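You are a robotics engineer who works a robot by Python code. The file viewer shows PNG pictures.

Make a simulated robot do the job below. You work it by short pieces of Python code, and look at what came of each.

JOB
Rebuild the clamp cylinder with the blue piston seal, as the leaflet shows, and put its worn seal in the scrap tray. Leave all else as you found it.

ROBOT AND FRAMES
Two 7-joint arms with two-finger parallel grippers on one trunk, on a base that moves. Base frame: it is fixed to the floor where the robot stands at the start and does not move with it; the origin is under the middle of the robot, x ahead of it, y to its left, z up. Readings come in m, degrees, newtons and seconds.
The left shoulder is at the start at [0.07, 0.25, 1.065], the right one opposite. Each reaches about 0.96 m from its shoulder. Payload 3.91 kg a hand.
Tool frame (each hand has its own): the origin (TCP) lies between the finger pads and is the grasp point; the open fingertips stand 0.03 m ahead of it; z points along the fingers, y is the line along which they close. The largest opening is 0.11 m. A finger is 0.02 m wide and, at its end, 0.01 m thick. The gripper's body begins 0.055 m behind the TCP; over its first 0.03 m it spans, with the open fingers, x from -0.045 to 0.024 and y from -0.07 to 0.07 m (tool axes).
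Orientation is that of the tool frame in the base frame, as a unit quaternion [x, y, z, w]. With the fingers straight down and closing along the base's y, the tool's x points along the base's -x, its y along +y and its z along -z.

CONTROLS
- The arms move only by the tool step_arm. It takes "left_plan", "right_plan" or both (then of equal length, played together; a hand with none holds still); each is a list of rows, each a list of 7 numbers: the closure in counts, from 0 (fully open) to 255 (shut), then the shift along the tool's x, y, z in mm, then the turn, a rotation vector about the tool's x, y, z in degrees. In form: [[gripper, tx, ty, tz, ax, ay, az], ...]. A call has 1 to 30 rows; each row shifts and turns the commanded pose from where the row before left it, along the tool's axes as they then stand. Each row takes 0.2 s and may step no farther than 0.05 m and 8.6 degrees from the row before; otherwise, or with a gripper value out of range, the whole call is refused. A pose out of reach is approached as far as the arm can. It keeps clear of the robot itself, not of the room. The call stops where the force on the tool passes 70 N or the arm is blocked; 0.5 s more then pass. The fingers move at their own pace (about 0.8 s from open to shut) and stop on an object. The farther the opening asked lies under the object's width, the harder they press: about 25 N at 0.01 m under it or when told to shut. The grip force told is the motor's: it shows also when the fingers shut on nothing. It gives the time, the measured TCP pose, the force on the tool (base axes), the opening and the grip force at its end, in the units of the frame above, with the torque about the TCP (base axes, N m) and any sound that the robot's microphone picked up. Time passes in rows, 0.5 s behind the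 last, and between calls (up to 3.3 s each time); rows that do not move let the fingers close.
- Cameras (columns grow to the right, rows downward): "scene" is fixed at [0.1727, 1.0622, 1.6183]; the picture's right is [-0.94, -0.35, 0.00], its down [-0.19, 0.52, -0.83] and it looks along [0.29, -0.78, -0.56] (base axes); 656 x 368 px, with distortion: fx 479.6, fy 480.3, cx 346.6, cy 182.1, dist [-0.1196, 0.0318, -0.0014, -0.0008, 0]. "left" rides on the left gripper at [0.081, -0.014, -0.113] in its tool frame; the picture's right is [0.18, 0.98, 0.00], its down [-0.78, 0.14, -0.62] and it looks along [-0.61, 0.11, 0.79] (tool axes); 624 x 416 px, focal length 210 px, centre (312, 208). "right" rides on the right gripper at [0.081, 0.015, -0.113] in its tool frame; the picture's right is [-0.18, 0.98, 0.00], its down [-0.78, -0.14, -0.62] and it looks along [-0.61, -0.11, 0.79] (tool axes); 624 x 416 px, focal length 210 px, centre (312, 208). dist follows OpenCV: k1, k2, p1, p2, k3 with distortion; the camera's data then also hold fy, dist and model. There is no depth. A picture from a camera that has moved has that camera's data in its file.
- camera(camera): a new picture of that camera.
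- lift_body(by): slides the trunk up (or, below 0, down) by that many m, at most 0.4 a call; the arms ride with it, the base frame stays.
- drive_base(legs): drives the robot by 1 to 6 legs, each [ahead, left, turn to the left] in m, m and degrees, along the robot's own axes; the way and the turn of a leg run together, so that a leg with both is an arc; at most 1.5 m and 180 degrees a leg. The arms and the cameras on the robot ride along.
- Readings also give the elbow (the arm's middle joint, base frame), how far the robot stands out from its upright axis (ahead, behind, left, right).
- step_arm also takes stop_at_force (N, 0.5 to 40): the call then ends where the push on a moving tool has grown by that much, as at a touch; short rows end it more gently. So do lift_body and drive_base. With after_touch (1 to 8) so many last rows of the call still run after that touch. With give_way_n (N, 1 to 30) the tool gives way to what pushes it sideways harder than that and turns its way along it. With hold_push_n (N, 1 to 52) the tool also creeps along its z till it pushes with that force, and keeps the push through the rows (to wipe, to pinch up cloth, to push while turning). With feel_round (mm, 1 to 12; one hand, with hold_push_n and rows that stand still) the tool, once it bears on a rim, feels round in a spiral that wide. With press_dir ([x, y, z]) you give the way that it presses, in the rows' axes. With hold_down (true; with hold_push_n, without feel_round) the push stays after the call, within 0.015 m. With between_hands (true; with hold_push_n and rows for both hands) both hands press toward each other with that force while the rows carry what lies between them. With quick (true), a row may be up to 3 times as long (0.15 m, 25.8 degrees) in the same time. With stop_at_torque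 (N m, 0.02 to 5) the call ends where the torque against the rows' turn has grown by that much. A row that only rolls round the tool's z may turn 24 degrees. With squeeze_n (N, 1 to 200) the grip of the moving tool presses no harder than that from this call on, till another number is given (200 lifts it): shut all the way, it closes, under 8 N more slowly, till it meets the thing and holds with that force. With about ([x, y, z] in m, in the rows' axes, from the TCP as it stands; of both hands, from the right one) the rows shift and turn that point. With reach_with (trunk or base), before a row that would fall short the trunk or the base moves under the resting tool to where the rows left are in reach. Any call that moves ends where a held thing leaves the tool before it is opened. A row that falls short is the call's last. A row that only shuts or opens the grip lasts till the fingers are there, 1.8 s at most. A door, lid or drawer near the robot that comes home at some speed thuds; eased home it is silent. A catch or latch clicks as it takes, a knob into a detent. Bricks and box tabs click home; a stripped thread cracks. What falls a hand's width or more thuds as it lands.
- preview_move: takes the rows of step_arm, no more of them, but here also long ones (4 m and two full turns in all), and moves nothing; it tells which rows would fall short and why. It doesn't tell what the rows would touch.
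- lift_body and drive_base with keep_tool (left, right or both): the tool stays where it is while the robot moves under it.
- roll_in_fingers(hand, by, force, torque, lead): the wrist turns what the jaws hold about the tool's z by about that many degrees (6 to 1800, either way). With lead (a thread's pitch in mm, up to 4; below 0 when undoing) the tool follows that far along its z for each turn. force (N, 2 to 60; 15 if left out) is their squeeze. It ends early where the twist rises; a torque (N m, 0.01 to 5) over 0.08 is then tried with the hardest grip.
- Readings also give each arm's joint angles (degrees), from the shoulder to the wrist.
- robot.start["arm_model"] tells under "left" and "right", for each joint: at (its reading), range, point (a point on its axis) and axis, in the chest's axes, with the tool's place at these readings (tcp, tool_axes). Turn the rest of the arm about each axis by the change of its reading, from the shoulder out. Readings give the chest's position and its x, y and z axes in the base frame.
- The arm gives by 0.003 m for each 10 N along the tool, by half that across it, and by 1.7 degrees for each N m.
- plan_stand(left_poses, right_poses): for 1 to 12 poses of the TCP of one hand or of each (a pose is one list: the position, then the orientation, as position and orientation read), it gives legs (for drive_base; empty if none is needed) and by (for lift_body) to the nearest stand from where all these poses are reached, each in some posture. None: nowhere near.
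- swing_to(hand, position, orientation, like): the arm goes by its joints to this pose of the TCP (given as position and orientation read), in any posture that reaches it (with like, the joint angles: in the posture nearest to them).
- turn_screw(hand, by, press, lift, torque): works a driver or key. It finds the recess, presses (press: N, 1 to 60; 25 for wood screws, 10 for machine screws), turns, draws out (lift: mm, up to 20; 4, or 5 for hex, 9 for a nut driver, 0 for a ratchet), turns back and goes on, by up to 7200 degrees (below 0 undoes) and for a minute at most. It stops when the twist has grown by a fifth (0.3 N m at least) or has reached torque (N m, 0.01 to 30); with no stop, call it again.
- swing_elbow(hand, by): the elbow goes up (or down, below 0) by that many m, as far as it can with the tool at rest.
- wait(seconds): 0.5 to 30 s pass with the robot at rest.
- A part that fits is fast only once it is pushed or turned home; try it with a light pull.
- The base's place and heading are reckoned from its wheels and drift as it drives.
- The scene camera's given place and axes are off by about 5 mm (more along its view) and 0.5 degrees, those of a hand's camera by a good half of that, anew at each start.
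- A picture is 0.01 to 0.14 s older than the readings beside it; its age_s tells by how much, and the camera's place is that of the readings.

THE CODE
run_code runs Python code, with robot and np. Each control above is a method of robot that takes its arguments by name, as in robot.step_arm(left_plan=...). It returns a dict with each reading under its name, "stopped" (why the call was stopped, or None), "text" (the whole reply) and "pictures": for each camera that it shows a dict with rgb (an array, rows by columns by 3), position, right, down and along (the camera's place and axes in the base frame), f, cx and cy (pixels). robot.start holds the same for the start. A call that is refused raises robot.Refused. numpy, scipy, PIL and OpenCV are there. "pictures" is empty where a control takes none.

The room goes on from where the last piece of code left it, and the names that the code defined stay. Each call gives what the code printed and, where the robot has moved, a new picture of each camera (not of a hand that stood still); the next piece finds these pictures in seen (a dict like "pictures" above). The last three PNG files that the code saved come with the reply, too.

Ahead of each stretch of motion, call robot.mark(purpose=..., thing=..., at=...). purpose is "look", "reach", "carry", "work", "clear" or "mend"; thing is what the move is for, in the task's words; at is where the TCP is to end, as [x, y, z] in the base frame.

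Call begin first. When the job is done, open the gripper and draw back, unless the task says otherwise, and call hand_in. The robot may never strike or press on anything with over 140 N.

Request:
begin()

```text
The code runs in /workdir/runs/start0.
time: 0.0
left_position: [0.4929, -0.0854, 1.0286]
left_orientation: [0.0, 1.0, 0.0, 0.0]
left_ft_force: [0.5, -0.6, 1.3]
left_ft_torque: [0.0, -0.02, -0.03]
left_finger_gap: 0.1102
left_grip_force: 0.1
left_joint angles: [88.5, 2.7, -64.7, 93.2, 89.7, -115.2, 90.0]
left_elbow: [0.4715, 0.2532, 1.0627]
right_position: [0.3753, -0.4404, 1.0526]
right_orientation: [0.001, 1.0, 0.001, 0.0]
right_ft_force: [-0.3, 1.0, 0.1]
right_ft_torque: [0.01, 0.01, -0.04]
right_finger_gap: 0.1102
right_grip_force: 0.1
right_joint angles: [15.4, 111.7, 3.0, 124.0, 118.0, -93.3, 32.4]
right_elbow: [0.0499, -0.6213, 1.2163]
trunk travel left (down, up): [-0.5, 0.44]
robot x, y, heading: [0.0013, -0.0007, -0.1]
stands out: [0.544, 0.29, 0.319, 0.709]
chest position: [0.003, -0.0033, 1.0651]
chest axes: [[1.0, 0.0, -0.0031], [0.0, 1.0, 0.0019], [0.0031, -0.0019, 1.0]]
at 0 s; pictures: scene, right, left
```

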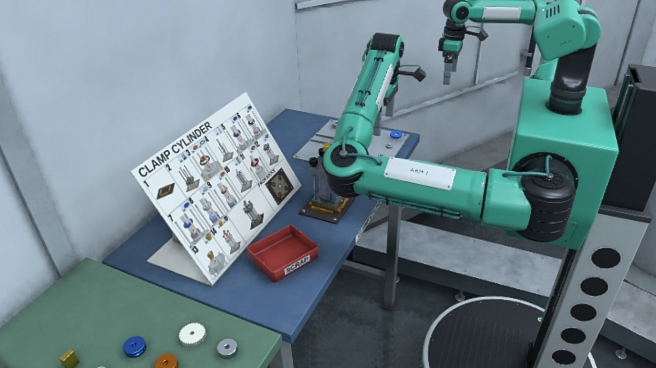

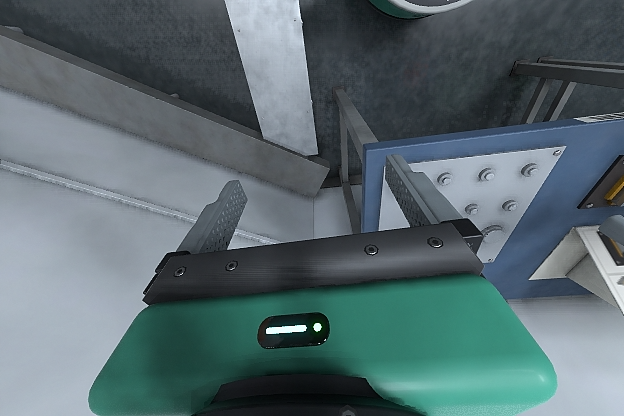

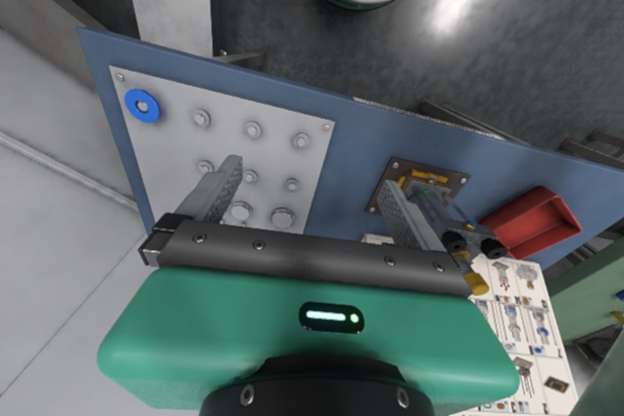

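```python
from PIL import Image
import cv2, os
print(robot.start.keys())
for k,v in robot.start['pictures'].items():
    print(k,{a:(b if a!='rgb' else b.shape) for a,b in v.items()})
print(robot.start['arm_model'])
def crop(p,box,s,name):
    im=Image.fromarray(p['rgb'] if isinstance(p,dict) else p).crop(box)
    im=im.resize((int(im.width*s),int(im.height*s)),Image.LANCZOS); im.save(name)
P=robot.start['pictures']
crop(P['scene'],(120,80,320,295),5,'a.png')
crop(P['scene'],(280,90,440,240),6,'b.png')
crop(P['left'],(340,130,624,416),4,'c.png')
```

```text
dict_keys(['stopped', 'text', 'time', 'left_position', 'left_orientation', 'left_ft_force', 'left_ft_torque', 'left_finger_gap', 'left_grip_force', 'left_joint angles', 'left_elbow', 'right_position', 'right_orientation', 'right_ft_force', 'right_ft_torque', 'right_finger_gap', 'right_grip_force', 'right_joint angles', 'right_elbow', 'trunk travel left (down, up)', 'robot x, y, heading', 'stands out', 'chest position', 'chest axes', 'pictures', 'arm_model'])
scene {'position': array([0.1727, 1.0622, 1.6183]), 'right': array([-0.9375, -0.3481,  0.    ]), 'down': array([-0.1948,  0.5247, -0.8287]), 'along': array([ 0.2884, -0.7769, -0.5597]), 'f': 479.6, 'cx': 346.6, 'cy': 182.1, 'fy': 480.3, 'dist': array([-0.1196,  0.0318, -0.0014, -0.0008,  0.    ]), 'model': 'radial', 'age_s': 0.046, 'rgb': (368, 656, 3)}
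right {'position': array([ 0.2959, -0.427 ,  1.1657]), 'right': array([ 1.794e-01,  9.838e-01, -5.000e-04]), 'down': array([ 0.7757, -0.1411,  0.6151]), 'along': array([ 0.6051, -0.1108, -0.7884]), 'f': 210.0, 'cx': 312.0, 'cy': 208.0, 'age_s': 0.046, 'rgb': (416, 624, 3)}
left {'position': array([ 0.4131, -0.1009,  1.1408]), 'right': array([-1.781e-01,  9.840e-01,  7.000e-04]), 'down': array([0.7762, 0.1401, 0.6148]), 'along': array([ 0.6049,  0.1101, -0.7887]), 'f': 210.0, 'cx': 312.0, 'cy': 208.0, 'age_s': 0.016, 'rgb': (416, 624, 3)}
{'left': {'at': [88.49, 2.72, -64.68, 93.17, 89.7, -115.24, 90.02], 'range': [[-66.0, 170.0], [-23.0, 147.0], [-147.0, 147.0], [2.0, 144.0], [-164.0, 164.0], [-115.0, 115.0], [-172.0, 172.0]], 'point': [[0.0667, 0.1765, 0.0002], [0.0668, 0.2521, 0.0], [0.1866, 0.2578, -0.0027], [0.4672, 0.253, -0.0007], [0.487, 0.146, 0.0501], [0.4863, -0.0813, 0.158], [0.4866, -0.0814, 0.103]], 'axis': [[0.0, -1.0, 0.0019], [0.0232, 0.0019, 0.9997], [-0.9986, -0.0475, 0.0233], [-0.0007, -0.4289, -0.9033], [0.0025, 0.9033, -0.4289], [-1.0, 0.0003, -0.0052], [-0.0052, 0.0028, 1.0]], 'slides': [False, False, False, False, False, False, False], 'tcp': [0.4873, -0.0818, -0.032], 'tool_axes': [[-1.0, -0.0001, -0.0052], [-0.0001, 1.0, -0.0028], [0.0052, -0.0028, -1.0]]}, 'right': {'at': [15.36, 111.69, 3.03, 123.96, 117.96, -93.35, 32.43], 'range': [[-66.0, 170.0], [-23.0, 147.0], [-147.0, 147.0], [2.0, 144.0], [-164.0, 164.0], [-115.0, 115.0], [-172.0, 172.0]], 'point': [[0.0667, -0.1723, 0.0009], [0.0667, -0.2479, 0.001], [0.0549, -0.3594, 0.044], [0.0461, -0.6189, 0.1505], [0.1548, -0.5707, 0.1672], [0.3668, -0.4361, 0.1825], [0.3671, -0.4362, 0.1275]], 'axis': [[0.0, -1.0, 0.0019], [-0.9635, -0.0005, -0.2678], [-0.099, -0.9285, 0.3579], [-0.2994, 0.3708, 0.8791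], [0.8424, 0.5353, 0.0611], [0.5361, -0.8442, 0.0052], [0.0051, -0.0029, -1.0]], 'slides': [False, False, False, False, False, False, False], 'tcp': [0.3678, -0.4366, -0.0075], 'tool_axes': [[-1.0, 0.0002, -0.0051], [0.0002, 1.0, -0.0029], [0.0051, -0.0029, -1.0]]}}
at 0 s; pictures: a.png, b.png, c.png
```

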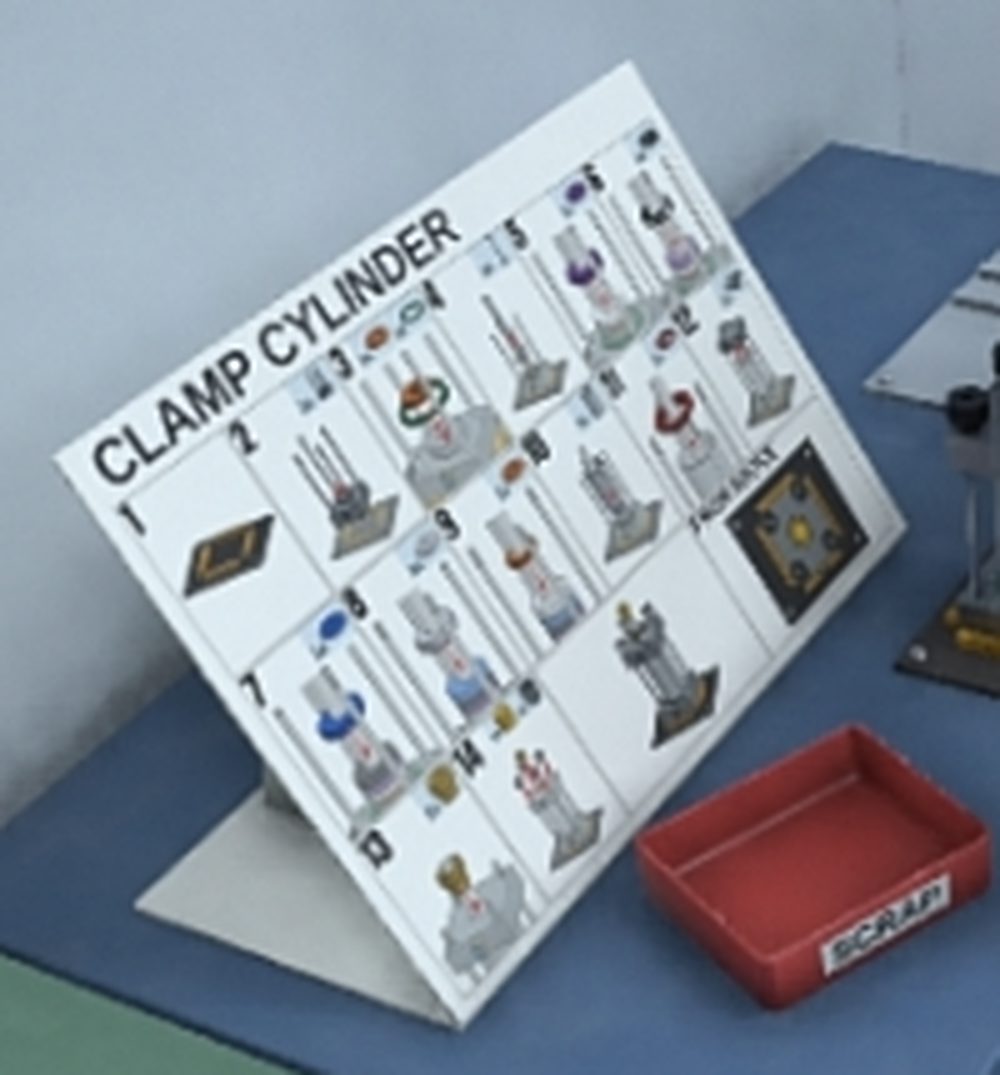

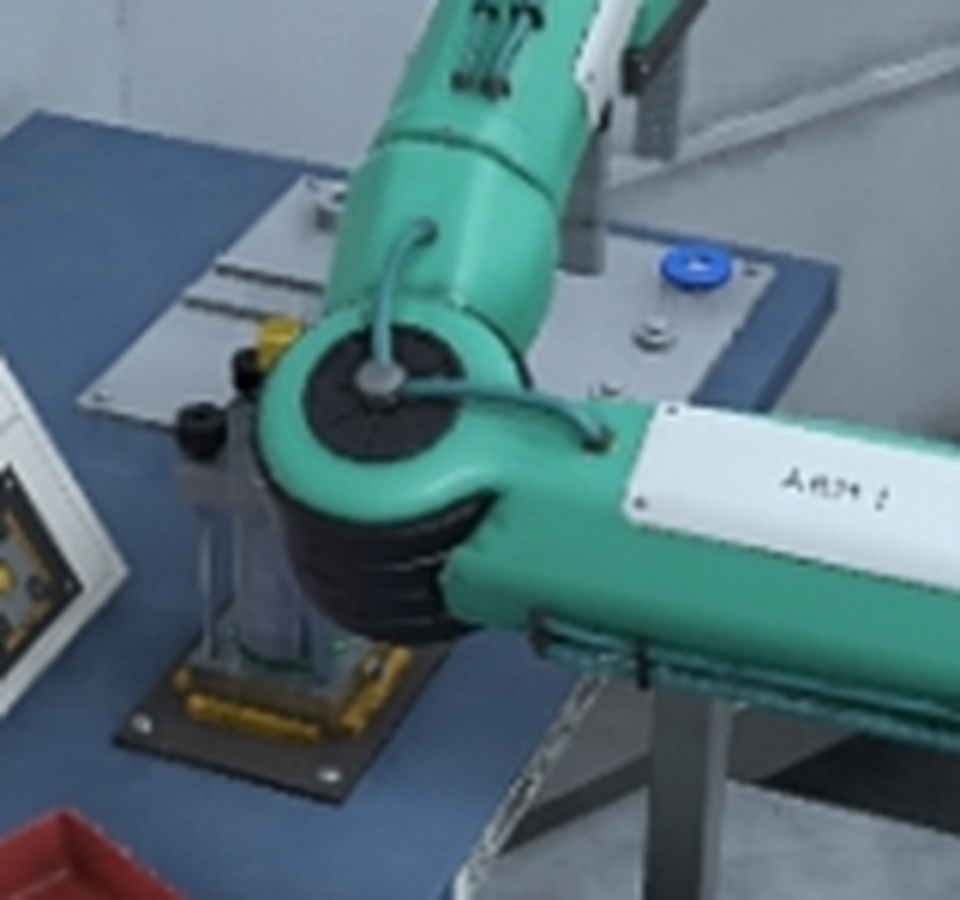

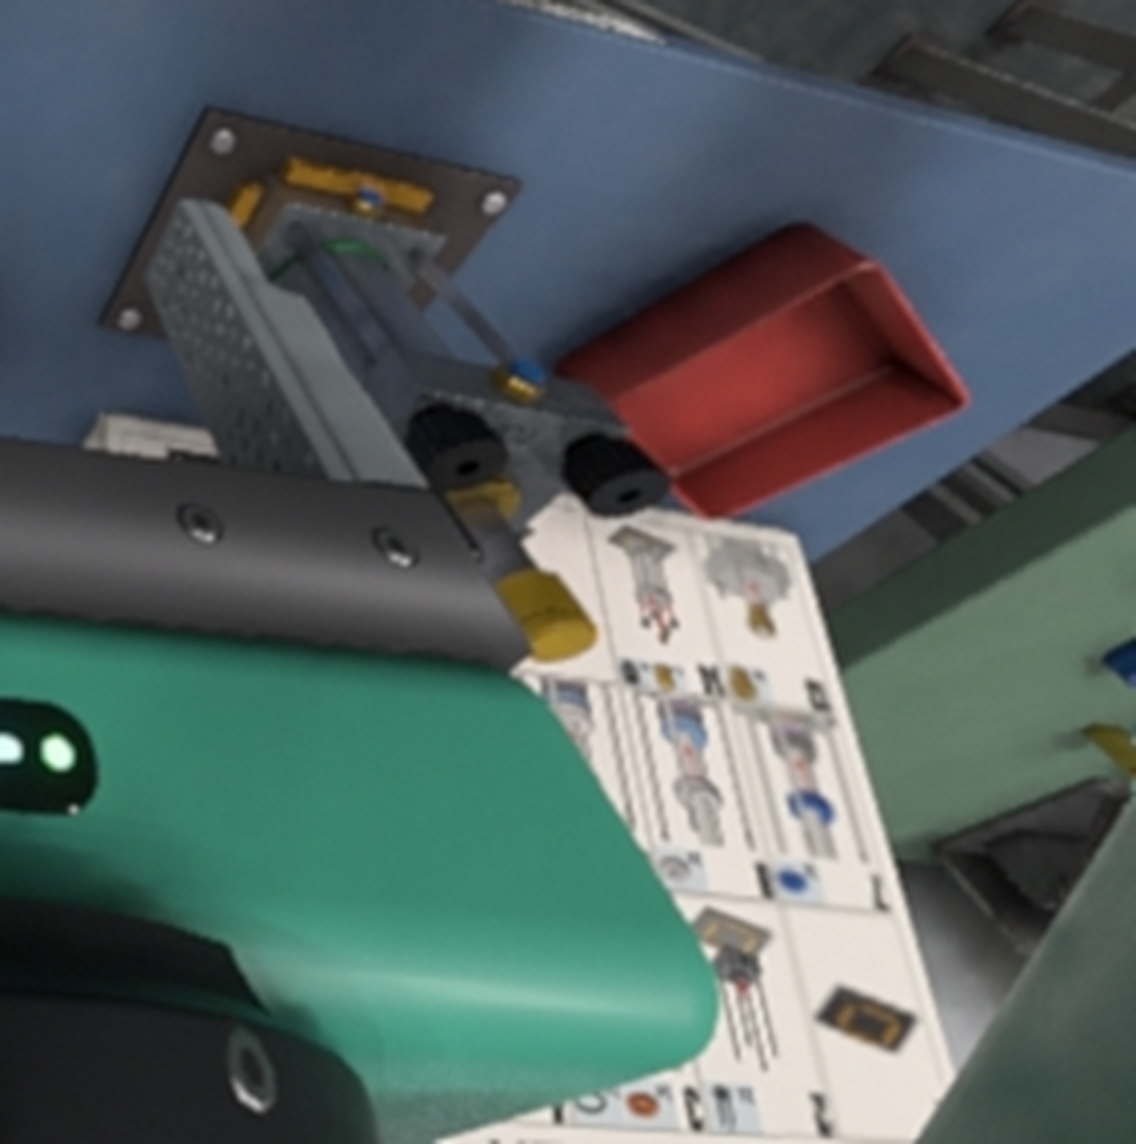

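```python
from scipy.spatial.transform import Rotation as Rot
np.set_printoptions(precision=4,suppress=True,linewidth=160)
def ray(p,u,v):
    if 'dist' in p and p.get('dist') is not None:
        K=np.array([[p['f'],0,p['cx']],[0,p.get('fy',p['f']),p['cy']],[0,0,1]])
        x,y=cv2.undistortPoints(np.array([[[u,v]]],float),K,np.array(p['dist'],float))[0,0]
    else:
        x=(u-p['cx'])/p['f']; y=(v-p['cy'])/p['f']
    d=np.array(p['right'])*x+np.array(p['down'])*y+np.array(p['along'])
    return np.array(p['position'],float),d/np.linalg.norm(d)
def onz(p,u,v,z):
    o,d=ray(p,u,v); return o+d*(z-o[2])/d[2]
def tri(*obs):
    A=np.zeros((3,3));b=np.zeros(3);rs=[]
    for p,u,v in obs:
        o,d=ray(p,u,v);M=np.eye(3)-np.outer(d,d);A+=M;b+=M@o;rs.append((o,M))
    X=np.linalg.solve(A,b)
    return X,[round(float(np.linalg.norm(M@(X-o))),4) for o,M in rs]
def proj(p,X):
    X=np.atleast_2d(X)-np.array(p['position'])
    c=np.stack([X@p['right'],X@p['down'],X@p['along']],1)
    x=c[:,0]/c[:,2];y=c[:,1]/c[:,2]
    if 'dist' in p and p.get('dist') is not None:
        k1,k2,p1,p2,k3=p['dist'];r2=x*x+y*y;g=1+k1*r2+k2*r2**2+k3*r2**3
        x,y=x*g+2*p1*x*y+p2*(r2+2*x*x),y*g+p1*(r2+2*y*y)+2*p2*x*y
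    return np.stack([x*p['f']+p['cx'],y*p.get('fy',p['f'])+p['cy']],1)
S,L,R=P['scene'],P['left'],P['right']
print('blue',tri((S,396.2,134.3),(L,142,105.5)))
print('plate corner near-left',tri((S,280+340/6,90+800/6),(L,340+521/4,130+182/4)))
print('plate screw near-left',tri((S,280+328/6,90+774/6),(L,340+494/4,130+202/4)))
print('board screw near-right',tri((S,280+752/6,90+271/6),(L,120,77)))
print('board screw near-left',tri((R,557,153),(L,327,127)))
print('table corner',tri((S,280+838/6,90+268/6),(L,78,28),(R,364,145)))
print('yellow top',tri((S,280+283/6,90+330/6),(L,340+560/4,130+638/4)))
print('leaflet bottom-left',tri((S,120+460/5,80+1028/5),(L,340+797/4,130+537/4)))
for n,(u,v) in dict(tl=(55,460),tr=(630,62),br=(907,525),bl=(460,1028)).items():
    print(n,[onz(S,120+u/5,80+v/5,z) for z in (0.75,0.8,0.9,1.0)])
```

```text
blue (array([ 0.5016, -0.284 ,  0.8764]), [0.0013, 0.0013])
plate corner near-left (array([0.5294, 0.1755, 0.8464]), [0.0005, 0.0005])
plate screw near-left (array([0.538 , 0.1664, 0.8511]), [0.0001, 0.0001])
board screw near-right (array([ 0.477 , -0.3058,  0.8669]), [0.0023, 0.0023])
board screw near-left (array([ 0.4994, -0.0652,  0.8458]), [0.0022, 0.0022])
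table corner (array([ 0.4407, -0.3654,  0.8373]), [0.0073, 0.0086, 0.0044])
yellow top (array([0.5788, 0.1031, 1.0246]), [0.0025, 0.0025])
leaflet bottom-left (array([0.7077, 0.4749, 0.8449]), [0.0001, 0.0001])
tl [array([1.332 , 0.0565, 0.75  ]), array([1.2652, 0.1144, 0.8   ]), array([1.1317, 0.2302, 0.9   ]), array([0.9982, 0.3461, 1.    ])]
tr [array([ 1.2984, -0.6629,  0.75  ]), array([ 1.2335, -0.5636,  0.8   ]), array([ 1.1039, -0.3649,  0.9   ]), array([ 0.9743, -0.1662,  1.    ])]
br [array([ 0.7503, -0.077 ,  0.75  ]), array([ 0.717 , -0.0114,  0.8   ]), array([0.6505, 0.1198, 0.9   ]), array([0.584, 0.251, 1.   ])]
bl [array([0.7734, 0.4028, 0.75  ]), array([0.7389, 0.4408, 0.8   ]), array([0.6697, 0.5167, 0.9   ]), array([0.6005, 0.5926, 1.    ])]
at 0 s; pictures: none, as the robot has not moved
```

```python
import pickle, json
from scipy.spatial.transform import Slerp
ST={'last':robot.start}
LOG=[]
def upd(r):
    if 'left_position' in r or 'right_position' in r:
        d=dict(ST['last']); d.update({k:v for k,v in r.items() if k!='pictures'}); ST['last']=d
    return r
def pose(h):
    r=ST['last']; return np.array(r[h+'_position'],float),Rot.from_quat(r[h+'_orientation'])
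DOWN=Rot.from_quat([0,1,0,0])
def ori(yaw=0,pitch=0,roll=0):
    # fingers down, tipped forward by pitch, then yawed about base z
    return Rot.from_euler('z',yaw,degrees=True)*Rot.from_euler('y',-pitch,degrees=True)*DOWN*Rot.from_euler('z',roll,degrees=True)
def rows_from(p,Rr,poses):
    rows=[]
    for g,q,Q in poses:
        t=Rr.inv().apply(np.array(q)-p)*1000; a=(Rr.inv()*Q).as_rotvec(degrees=True)
        rows.append([int(round(g))]+[float(x) for x in t]+[float(x) for x in a]); p,Rr=np.array(q),Q
    return rows
def path(p,Rr,wps,step=0.035,ang=7.0,n=None,rnd=0.02):
    # wps: list of (grip,pos,Rot); corners rounded, eased at both ends
    Ps=[np.array(p,float)]+[np.array(w[1],float) for w in wps]; Rs=[Rr]+[w[2] for w in wps]
    seg=[max(np.linalg.norm(Ps[i+1]-Ps[i])/step,np.degrees((Rs[i].inv()*Rs[i+1]).magnitude())/ang,1e-3) for i in range(len(wps))]
    T=np.concatenate([[0],np.cumsum(seg)]); sl=Slerp(T,Rot.concatenate(Rs))
    def lin(t): return np.array([np.interp(t,T,[q[k] for q in Ps]) for k in range(3)])
    def at(t):
        for i in range(1,len(T)-1):
            l0=np.linalg.norm(Ps[i]-Ps[i-1]);l1=np.linalg.norm(Ps[i+1]-Ps[i])
            if l0<1e-6 or l1<1e-6 or rnd<=0: continue
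            a=min(rnd/l0,0.5)*seg[i-1]; b=min(rnd/l1,0.5)*seg[i]
            if T[i]-a<t<T[i]+b:
                s=(t-T[i]+a)/(a+b); return (1-s)**2*lin(T[i]-a)+2*s*(1-s)*Ps[i]+s*s*lin(T[i]+b)
        return lin(t)
    N=n or max(1,int(np.ceil(T[-1]))+ (1 if T[-1]>1.5 else 0))
    w=np.ones(N)
    if N>=3: w[0]=0.55; w[-1]=0.45
    ts=np.cumsum(w)/w.sum()*T[-1]
    out=[]
    for t in ts:
        t=min(t,T[-1]); i=min(int(np.searchsorted(T,t-1e-9))-1,len(wps)-1); i=max(i,0)
        out.append((wps[i][0],at(t),sl(t)))
    return out
def plan(h,wps,**k):
    p,Rr=pose(h); return rows_from(p,Rr,path(p,Rr,wps,**k))
def brief(r,h):
    print(h,'t',r.get('time'),'pos',r.get(h+'_position'),'ori',r.get(h+'_orientation'),'F',r.get(h+'_ft_force'),'T',r.get(h+'_ft_torque'),'gap',r.get(h+'_finger_gap'),'grip',r.get(h+'_grip_force'),'stopped',r.get('stopped'))
tgt=[(0,(0.50,0.05,1.13),ori(0,15)),(0,(0.58,0.25,1.13),ori(0,35)),(0,(0.70,0.275,1.07),ori(0,45))]
rows=plan('left',tgt); print(len(rows))
print(robot.preview_move(left_plan=rows)['text'])
```

```text
16
every row is in reach
at 0 s; pictures: scene
```

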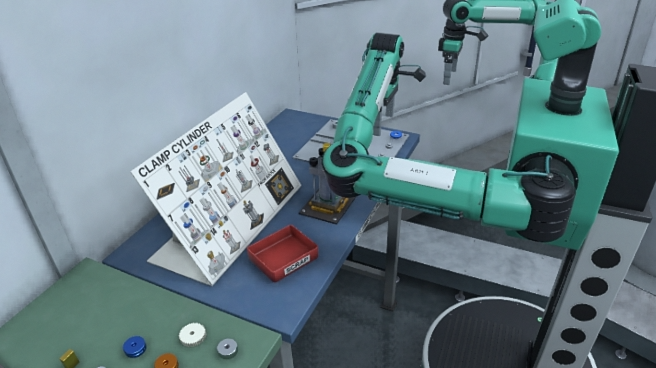

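```python
robot.mark(purpose="look",thing="leaflet",at=[0.70,0.275,1.07])
r=upd(robot.step_arm(left_plan=rows)); print(r['text']); print(r['pictures'].keys())
```

```text
time: 4.3
left_position: [0.7001, 0.2755, 1.0732]
left_orientation: [0.002, 0.923, 0.001, 0.384]
left_ft_force: [-0.5, -0.2, 0.2]
left_ft_torque: [-0.01, 0.03, 0.01]
left_finger_gap: 0.1102
left_grip_force: 0.1
left_joint angles: [103.1, 51.5, -85.5, 102.5, 65.5, -74.5, 53.4]
left_elbow: [0.3237, 0.5466, 1.1256]
right_position: [0.3754, -0.4399, 1.053]
right_orientation: [0.001, 1.0, 0.001, 0.0]
right_ft_force: [-0.2, -0.2, 0.1]
right_ft_torque: [0.03, -0.01, 0.0]
right_finger_gap: 0.1102
right_grip_force: 0.1
right_joint angles: [15.4, 111.7, 3.1, 123.6, 118.2, -93.6, 32.2]
right_elbow: [0.0481, -0.6239, 1.2131]
left joints allow a turn about the tool's z of: [230.0, -120.0]
trunk travel left (down, up): [-0.5, 0.44]
robot x, y, heading: [0.0013, -0.0007, -0.1]
stands out: [0.728, 0.29, 0.625, 0.707]
chest position: [0.0026, -0.0011, 1.0623]
chest axes: [[1.0, 0.0, -0.0028], [0.0, 1.0, 0.0005], [0.0028, -0.0005, 1.0]]
dict_keys([])
at 4 s; pictures: scene, left
```

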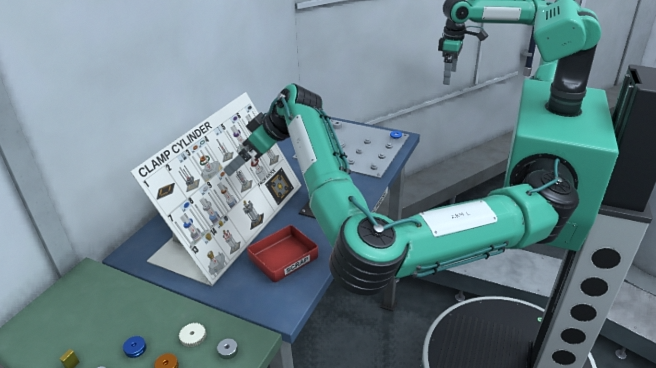

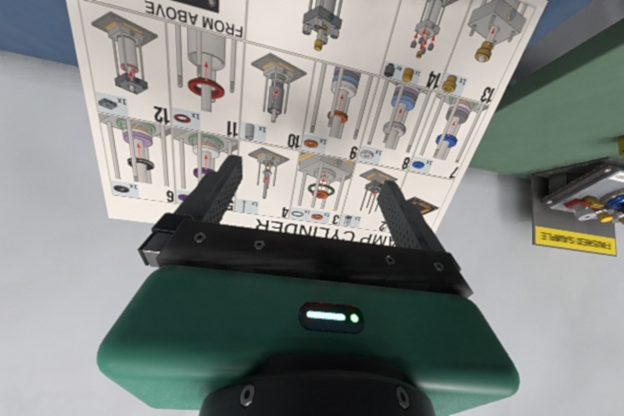

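```python
def snap(c,n=4):
    ps=[robot.camera(camera=c)['pictures'][c] for _ in range(n)]
    p=dict(ps[-1]); p['rgb']=np.clip(np.mean([q['rgb'].astype(float) for q in ps],0)+0.5,0,255).astype(np.uint8); return p
L1=snap('left',6)
def big(p,box,s,name,rot=0,gain=1.0,gamma=1.0,sharp=0):
    a=(p['rgb'] if isinstance(p,dict) else p)[box[1]:box[3],box[0]:box[2]].astype(np.float32)
    a=cv2.resize(a,None,fx=s,fy=s,interpolation=cv2.INTER_CUBIC)
    if sharp: a=a+sharp*(a-cv2.GaussianBlur(a,(0,0),s*1.0))
    a=255*np.clip(a*gain/255,0,1)**gamma
    im=Image.fromarray(a.astype(np.uint8))
    if rot: im=im.rotate(rot,expand=True)
    im.save(name)
big(L1,(300,0,550,240),5,'a.png',180,sharp=0.8)
big(L1,(70,0,320,240),5,'b.png',180,sharp=0.8)
big(L1,(500,130,624,270),6,'c.png',180,sharp=0.8)
```

```text
at 4 s; pictures: a.png, b.png, c.png
```

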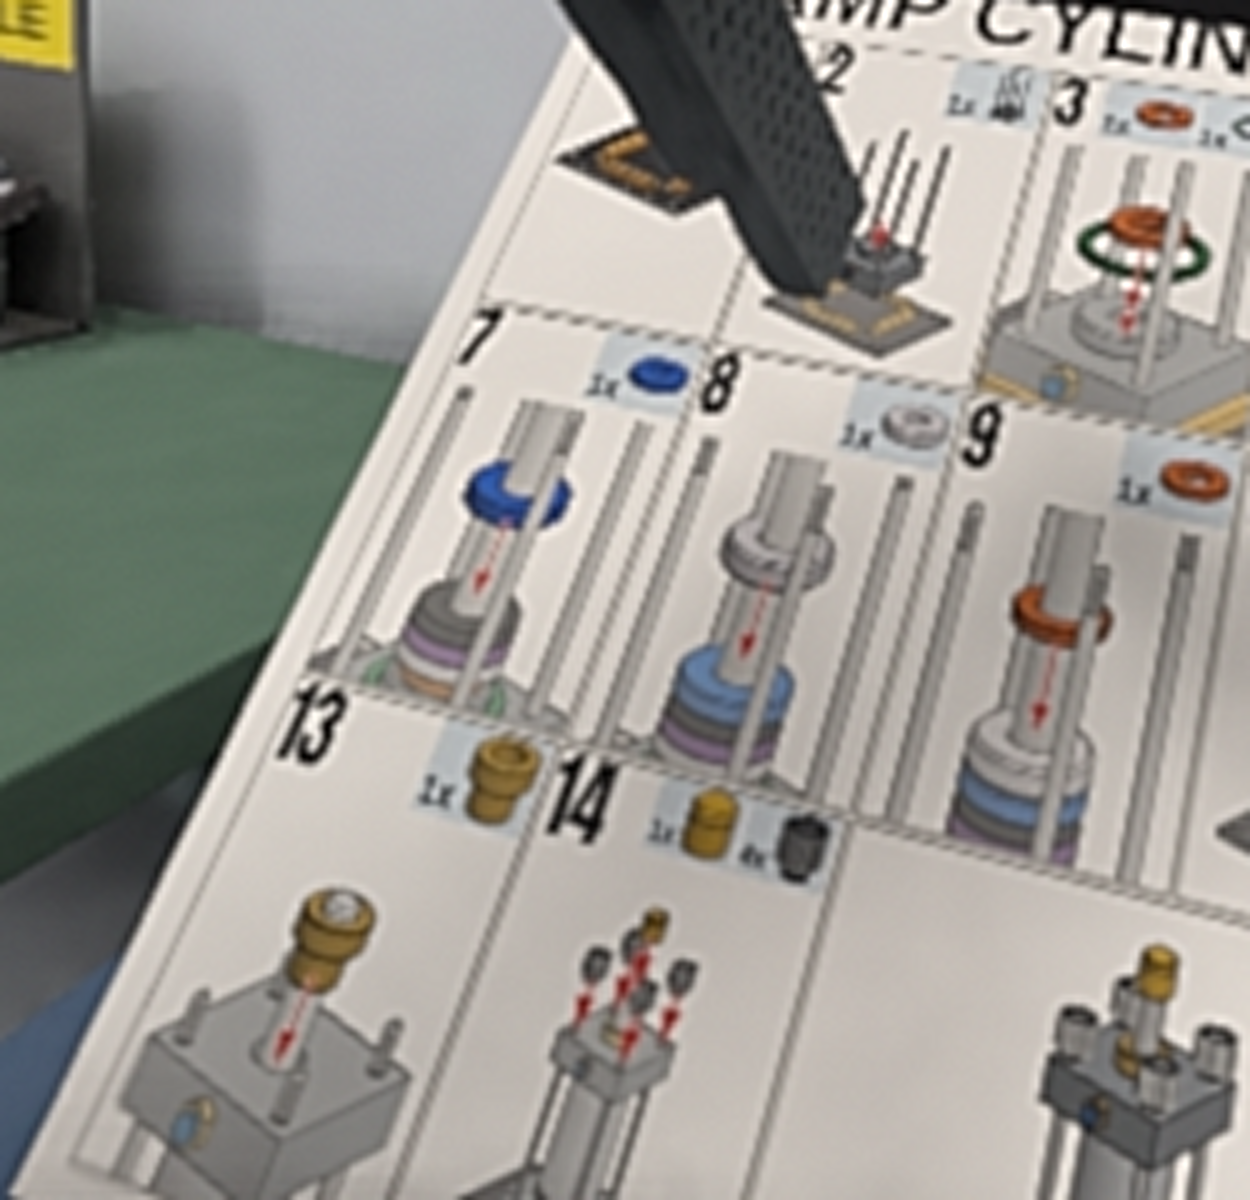

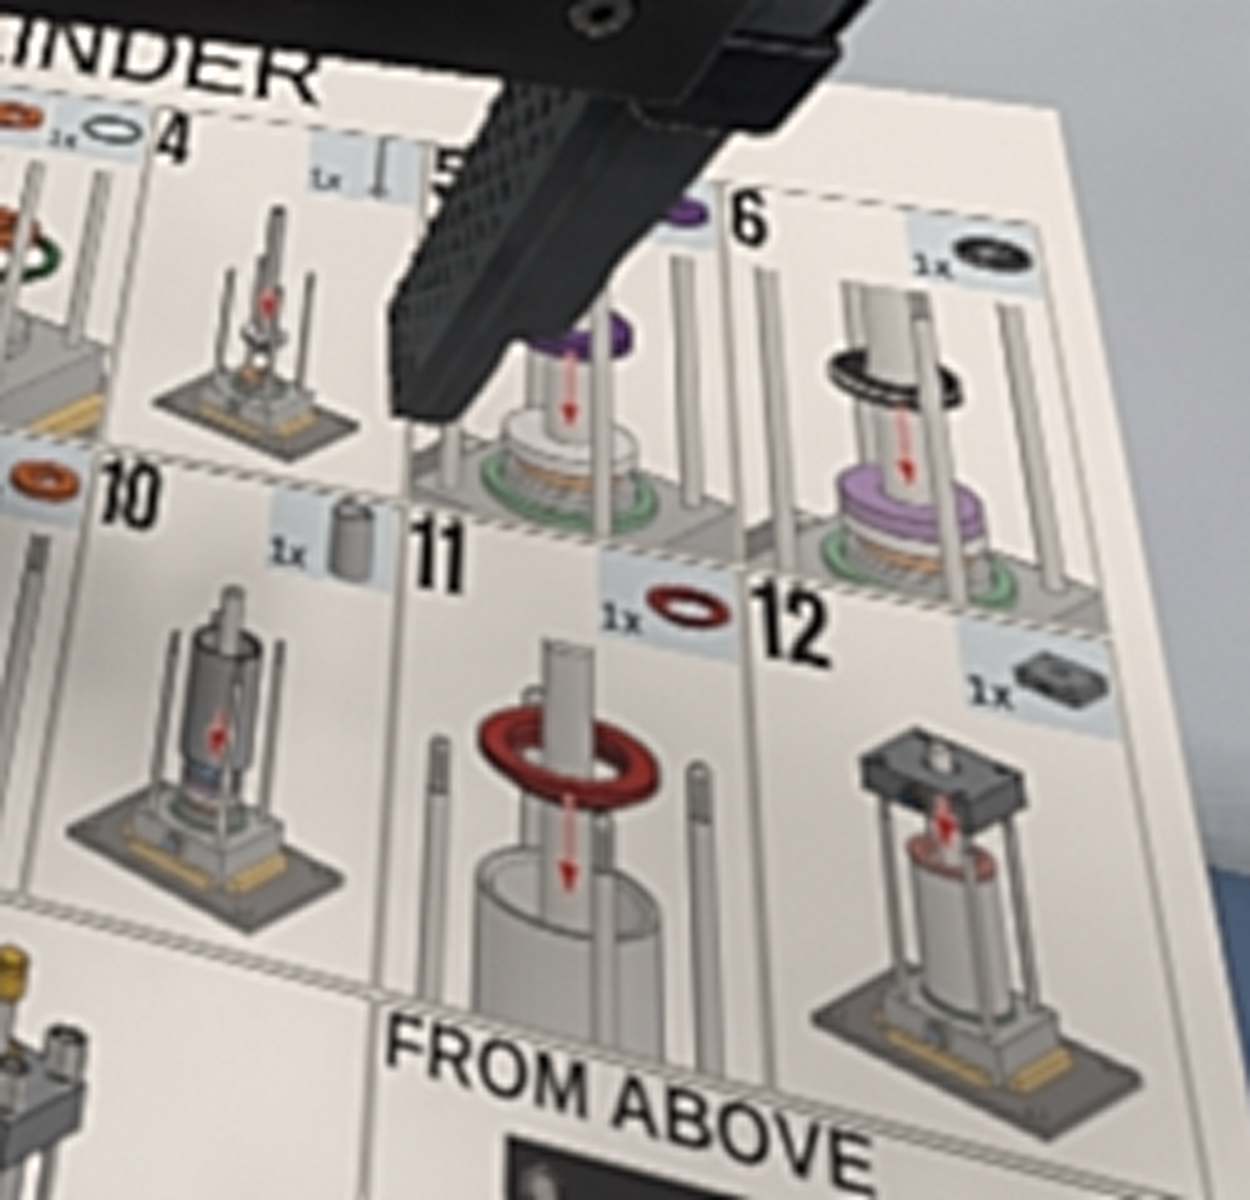

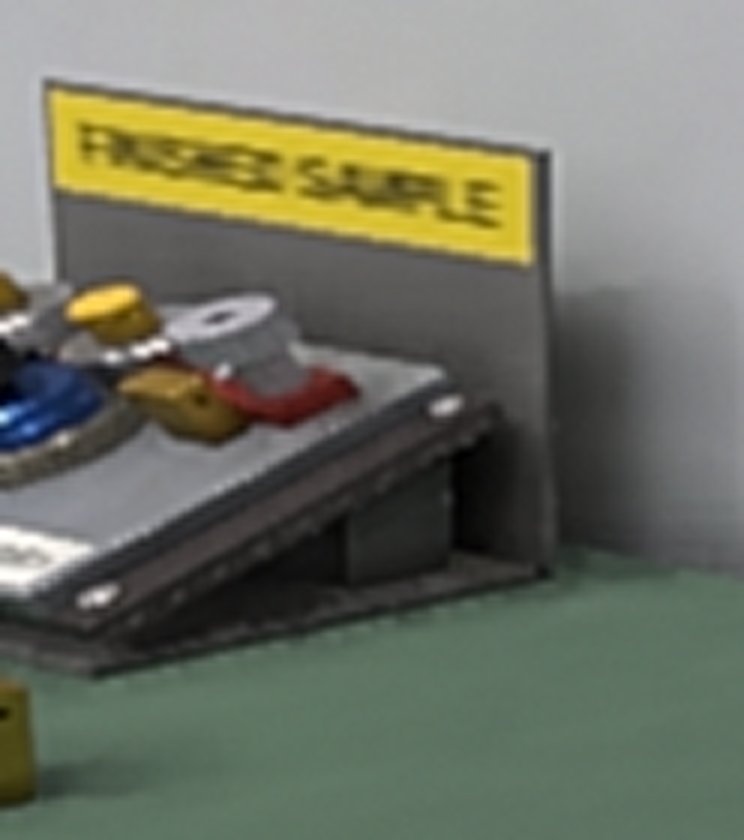

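```python
from scipy.optimize import least_squares
AM=robot.start['arm_model']
def fk(h,q):
    m=AM[h]; Rm=np.eye(3); t=np.zeros(3); pts=[]
    for i in range(7):
        a=np.array(m['axis'][i]);a/=np.linalg.norm(a);p=np.array(m['point'][i])
        pts.append(Rm@p+t)
        Ri=Rot.from_rotvec(a*np.radians(q[i]-m['at'][i])).as_matrix()
        t=t+Rm@(p-Ri@p); Rm=Rm@Ri
    return Rm@np.array(m['tcp'])+t,Rm@np.array(m['tool_axes']).T,np.array(pts)
def ik(h,pos,Q,zc,q0=None,tries=8):
    rg=np.array(AM[h]['range']); mid=rg.mean(1); half=(rg[:,1]-rg[:,0])/2; best=None; rs=np.random.RandomState(0)
    for k in range(tries):
        s=np.clip(q0,rg[:,0]+.1,rg[:,1]-.1) if (k==0 and q0 is not None) else mid+half*rs.uniform(-.7,.7,7)
        def f(q):
            p,M,_=fk(h,q); return np.r_[(p+[0.003,0,zc]-pos)*100,(Rot.from_matrix(M)*Q.inv()).as_rotvec()*20,0.05*((q-mid)/half)**3]
        o=least_squares(f,s,bounds=(rg[:,0],rg[:,1]),max_nfev=60)
        e=np.linalg.norm(o.fun[:6]); mg=np.min(half-abs(o.x-mid))
        if e<0.05 and (best is None or mg>best[0]): best=(mg,o.x,fk(h,o.x)[2][3]+[0,0,zc])
    return best
for zc in (1.065,1.2,1.3):
    print('chest',zc)
    for nm,pos,Q in [('top cyl',(0.58,0.1,1.10),ori()),('low cyl',(0.58,0.1,0.95),ori()),('board',(0.53,-0.28,0.88),ori()),('side45',(0.58,0.1,0.92),ori(0,45)),('side45hi',(0.58,0.1,1.06),ori(0,45)),('scrap',(0.6,0.33,0.9),ori(0,45))]:
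        b=ik('right',np.array(pos),Q,zc,ST['last']['right_joint angles'],3)
        print('  ',nm,None if b is None else (round(b[0]),b[1].round(0),b[2].round(2)))
```

```text
chest 1.065
   top cyl (22, array([ 120.,    1.,  -99.,   69.,  -59.,   93., -113.]), array([ 0.42, -0.23,  1.26]))
   low cyl (26, array([ 106.,    3., -100.,   78.,  -73.,   84., -107.]), array([ 0.45, -0.25,  1.17]))
   board (13, array([-52., 134.,  40., 113., 108., -63.,  51.]), array([ 0.3 , -0.53,  1.23]))
   side45 (21, array([ 89.,   6., -91., 103.,  44., -94.,  96.]), array([ 0.47, -0.27,  1.06]))
   side45hi (13, array([  97.,    5.,  -78.,  100.,   54., -102.,   87.]), array([ 0.46, -0.26,  1.12]))
   scrap None
chest 1.2
   top cyl (26, array([ 107.,    3., -100.,   78.,  -71.,   85., -107.]), array([ 0.45, -0.25,  1.32]))
   low cyl (26, array([  91.,    3., -101.,   79.,  -87.,   80., -104.]), array([ 0.47, -0.25,  1.21]))
   board (32, array([ 70.,  55., -85., 109.,  76., -83.,  54.]), array([ 0.3 , -0.57,  1.12]))
   side45 (20, array([ 63.,   6., -84.,  99.,  19., -95.,  85.]), array([ 0.42, -0.27,  1.02]))
   side45hi (14, array([  81.,    5.,  -82.,  103.,   37., -101.,   88.]), array([ 0.46, -0.27,  1.14]))
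   scrap None
chest 1.3
   top cyl (26, array([  96.,    3., -101.,   80.,  -81.,   81., -105.]), array([ 0.46, -0.25,  1.34]))
   low cyl (25, array([  80.,    2., -101.,   74.,  -97.,   77., -106.]), array([ 0.46, -0.24,  1.23]))
   board (18, array([ 29.,  41., -41., 102.,  49., -97.,  39.]), array([ 0.23, -0.5 ,  1.04]))
   side45 (14, array([ 20.,  -9., -47.,  91., -24., -81.,  47.]), array([ 0.22, -0.17,  0.94]))
   side45hi (13, array([  50.,    1.,  -65.,  101.,    5., -102.,   67.]), array([ 0.38, -0.24,  1.05]))
   scrap None
at 4 s; pictures: none, as the robot has not moved
```

```python
robot.mark(purpose="reach",thing="clamp cylinder",at=[0.375,-0.44,1.183])
r=upd(robot.lift_body(by=0.13)); brief(r,'right'); brief(r,'left'); print(r['chest position'])
def both(lw,rw,**k):
    pl,Rl=pose('left');pr,Rr=pose('right')
    n=max(len(path(pl,Rl,lw,**k)),len(path(pr,Rr,rw,**k)))
    return rows_from(pl,Rl,path(pl,Rl,lw,n=n,**k)),rows_from(pr,Rr,path(pr,Rr,rw,n=n,**k))
lw=[(0,(0.60,0.31,1.10),ori(-45,52)),(0,(0.56,0.28,1.02),ori(-80,60))]
rw=[(0,(0.60,-0.19,1.02),ori())]
lr,rr=both(lw,rw); print(len(lr))
print(robot.preview_move(left_plan=lr,right_plan=rr)['text'])
b=ik('left',np.array(lw[-1][1]),lw[-1][2],1.195,r['left_joint angles'],3); print(b)
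```

```text
right t 6.5 pos [0.3753, -0.4394, 1.1836] ori [0.001, 1.0, 0.001, -0.001] F [0.1, 0.7, 0.0] T [-0.01, -0.02, 0.0] gap 0.1102 grip 0.0 stopped None
left t 6.5 pos [0.7003, 0.2761, 1.2004] ori [0.001, 0.924, 0.003, 0.383] F [-0.1, -0.3, -0.3] T [0.02, -0.03, -0.01] gap 0.1102 grip 0.1 stopped None
[0.0039, -0.001, 1.195]
13
every row is in reach
(np.float64(39.86933052088091), array([ 49.9093,  67.8011, -52.2216, 104.1307, -52.973 ,  57.4549, 116.8287]), array([0.2018, 0.6162, 1.0974]))
at 7 s; pictures: scene, right, left
```

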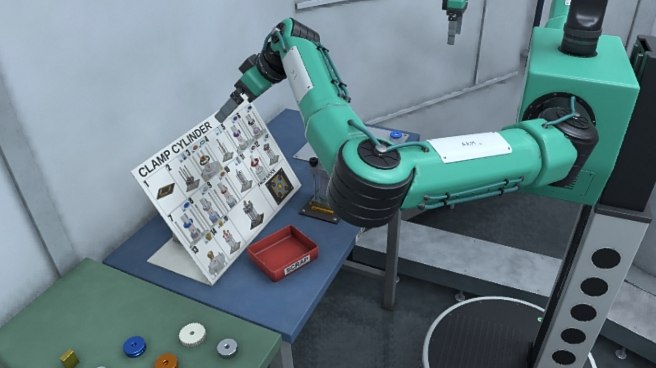

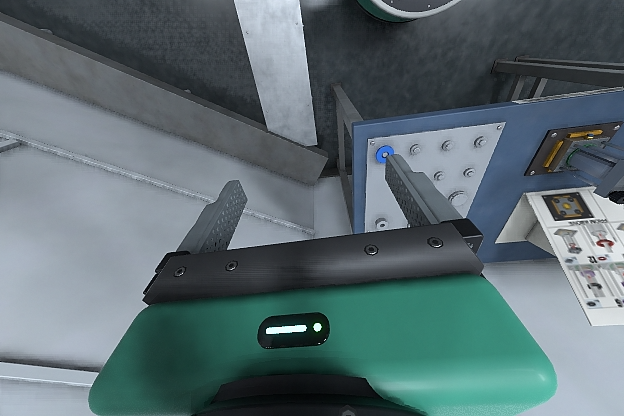

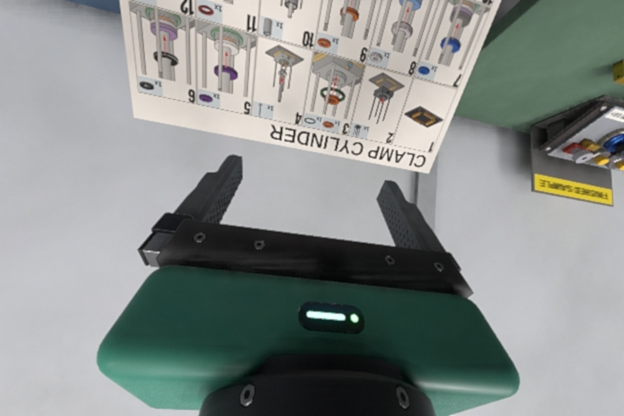

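```python
R0=snap('right',4); L2=snap('left',4)
robot.mark(purpose="reach",thing="clamp cylinder",at=[0.60,-0.19,1.02])
r=upd(robot.step_arm(left_plan=lr,right_plan=rr)); print(r['text'])
R1=snap('right',6); L3=snap('left',6)
big(R1,(150,0,500,260),3.5,'a.png',180)
big(L3,(200,20,440,240),5,'b.png',180,sharp=0.6)
big(L2,(120,0,500,180),3.5,'c.png',180,sharp=0.6)
```

```text
time: 10.2
left_position: [0.5603, 0.2783, 1.0217]
left_orientation: [0.556, 0.661, -0.325, 0.385]
left_ft_force: [-0.1, 0.3, 0.3]
left_ft_torque: [0.04, 0.01, 0.02]
left_finger_gap: 0.1102
left_grip_force: 0.0
left_joint angles: [71.5, 71.8, -79.2, 104.9, 138.4, -50.6, -71.0]
left_elbow: [0.2078, 0.6231, 1.1547]
right_position: [0.5981, -0.1902, 1.0195]
right_orientation: [-0.001, 1.0, -0.001, -0.001]
right_ft_force: [-0.4, 1.1, 0.5]
right_ft_torque: [0.0, 0.01, 0.05]
right_finger_gap: 0.1102
right_grip_force: 0.1
right_joint angles: [-61.4, 146.4, 52.6, 99.9, 111.2, -67.2, 54.1]
right_elbow: [0.3751, -0.4586, 1.3491]
left joints allow a turn about the tool's z of: [110.0, -260.0]
right joints allow a turn about the tool's z of: [110.0, -220.0]
trunk travel left (down, up): [-0.63, 0.31]
robot x, y, heading: [0.0013, -0.0007, -0.1]
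stands out: [0.653, 0.29, 0.699, 0.543]
chest position: [0.004, 0.0012, 1.1956]
chest axes: [[1.0, 0.0, -0.0037], [0.0, 1.0, -0.0007], [0.0037, 0.0007, 1.0]]
at 10 s; pictures: scene, right, left, a.png, b.png, c.png
```

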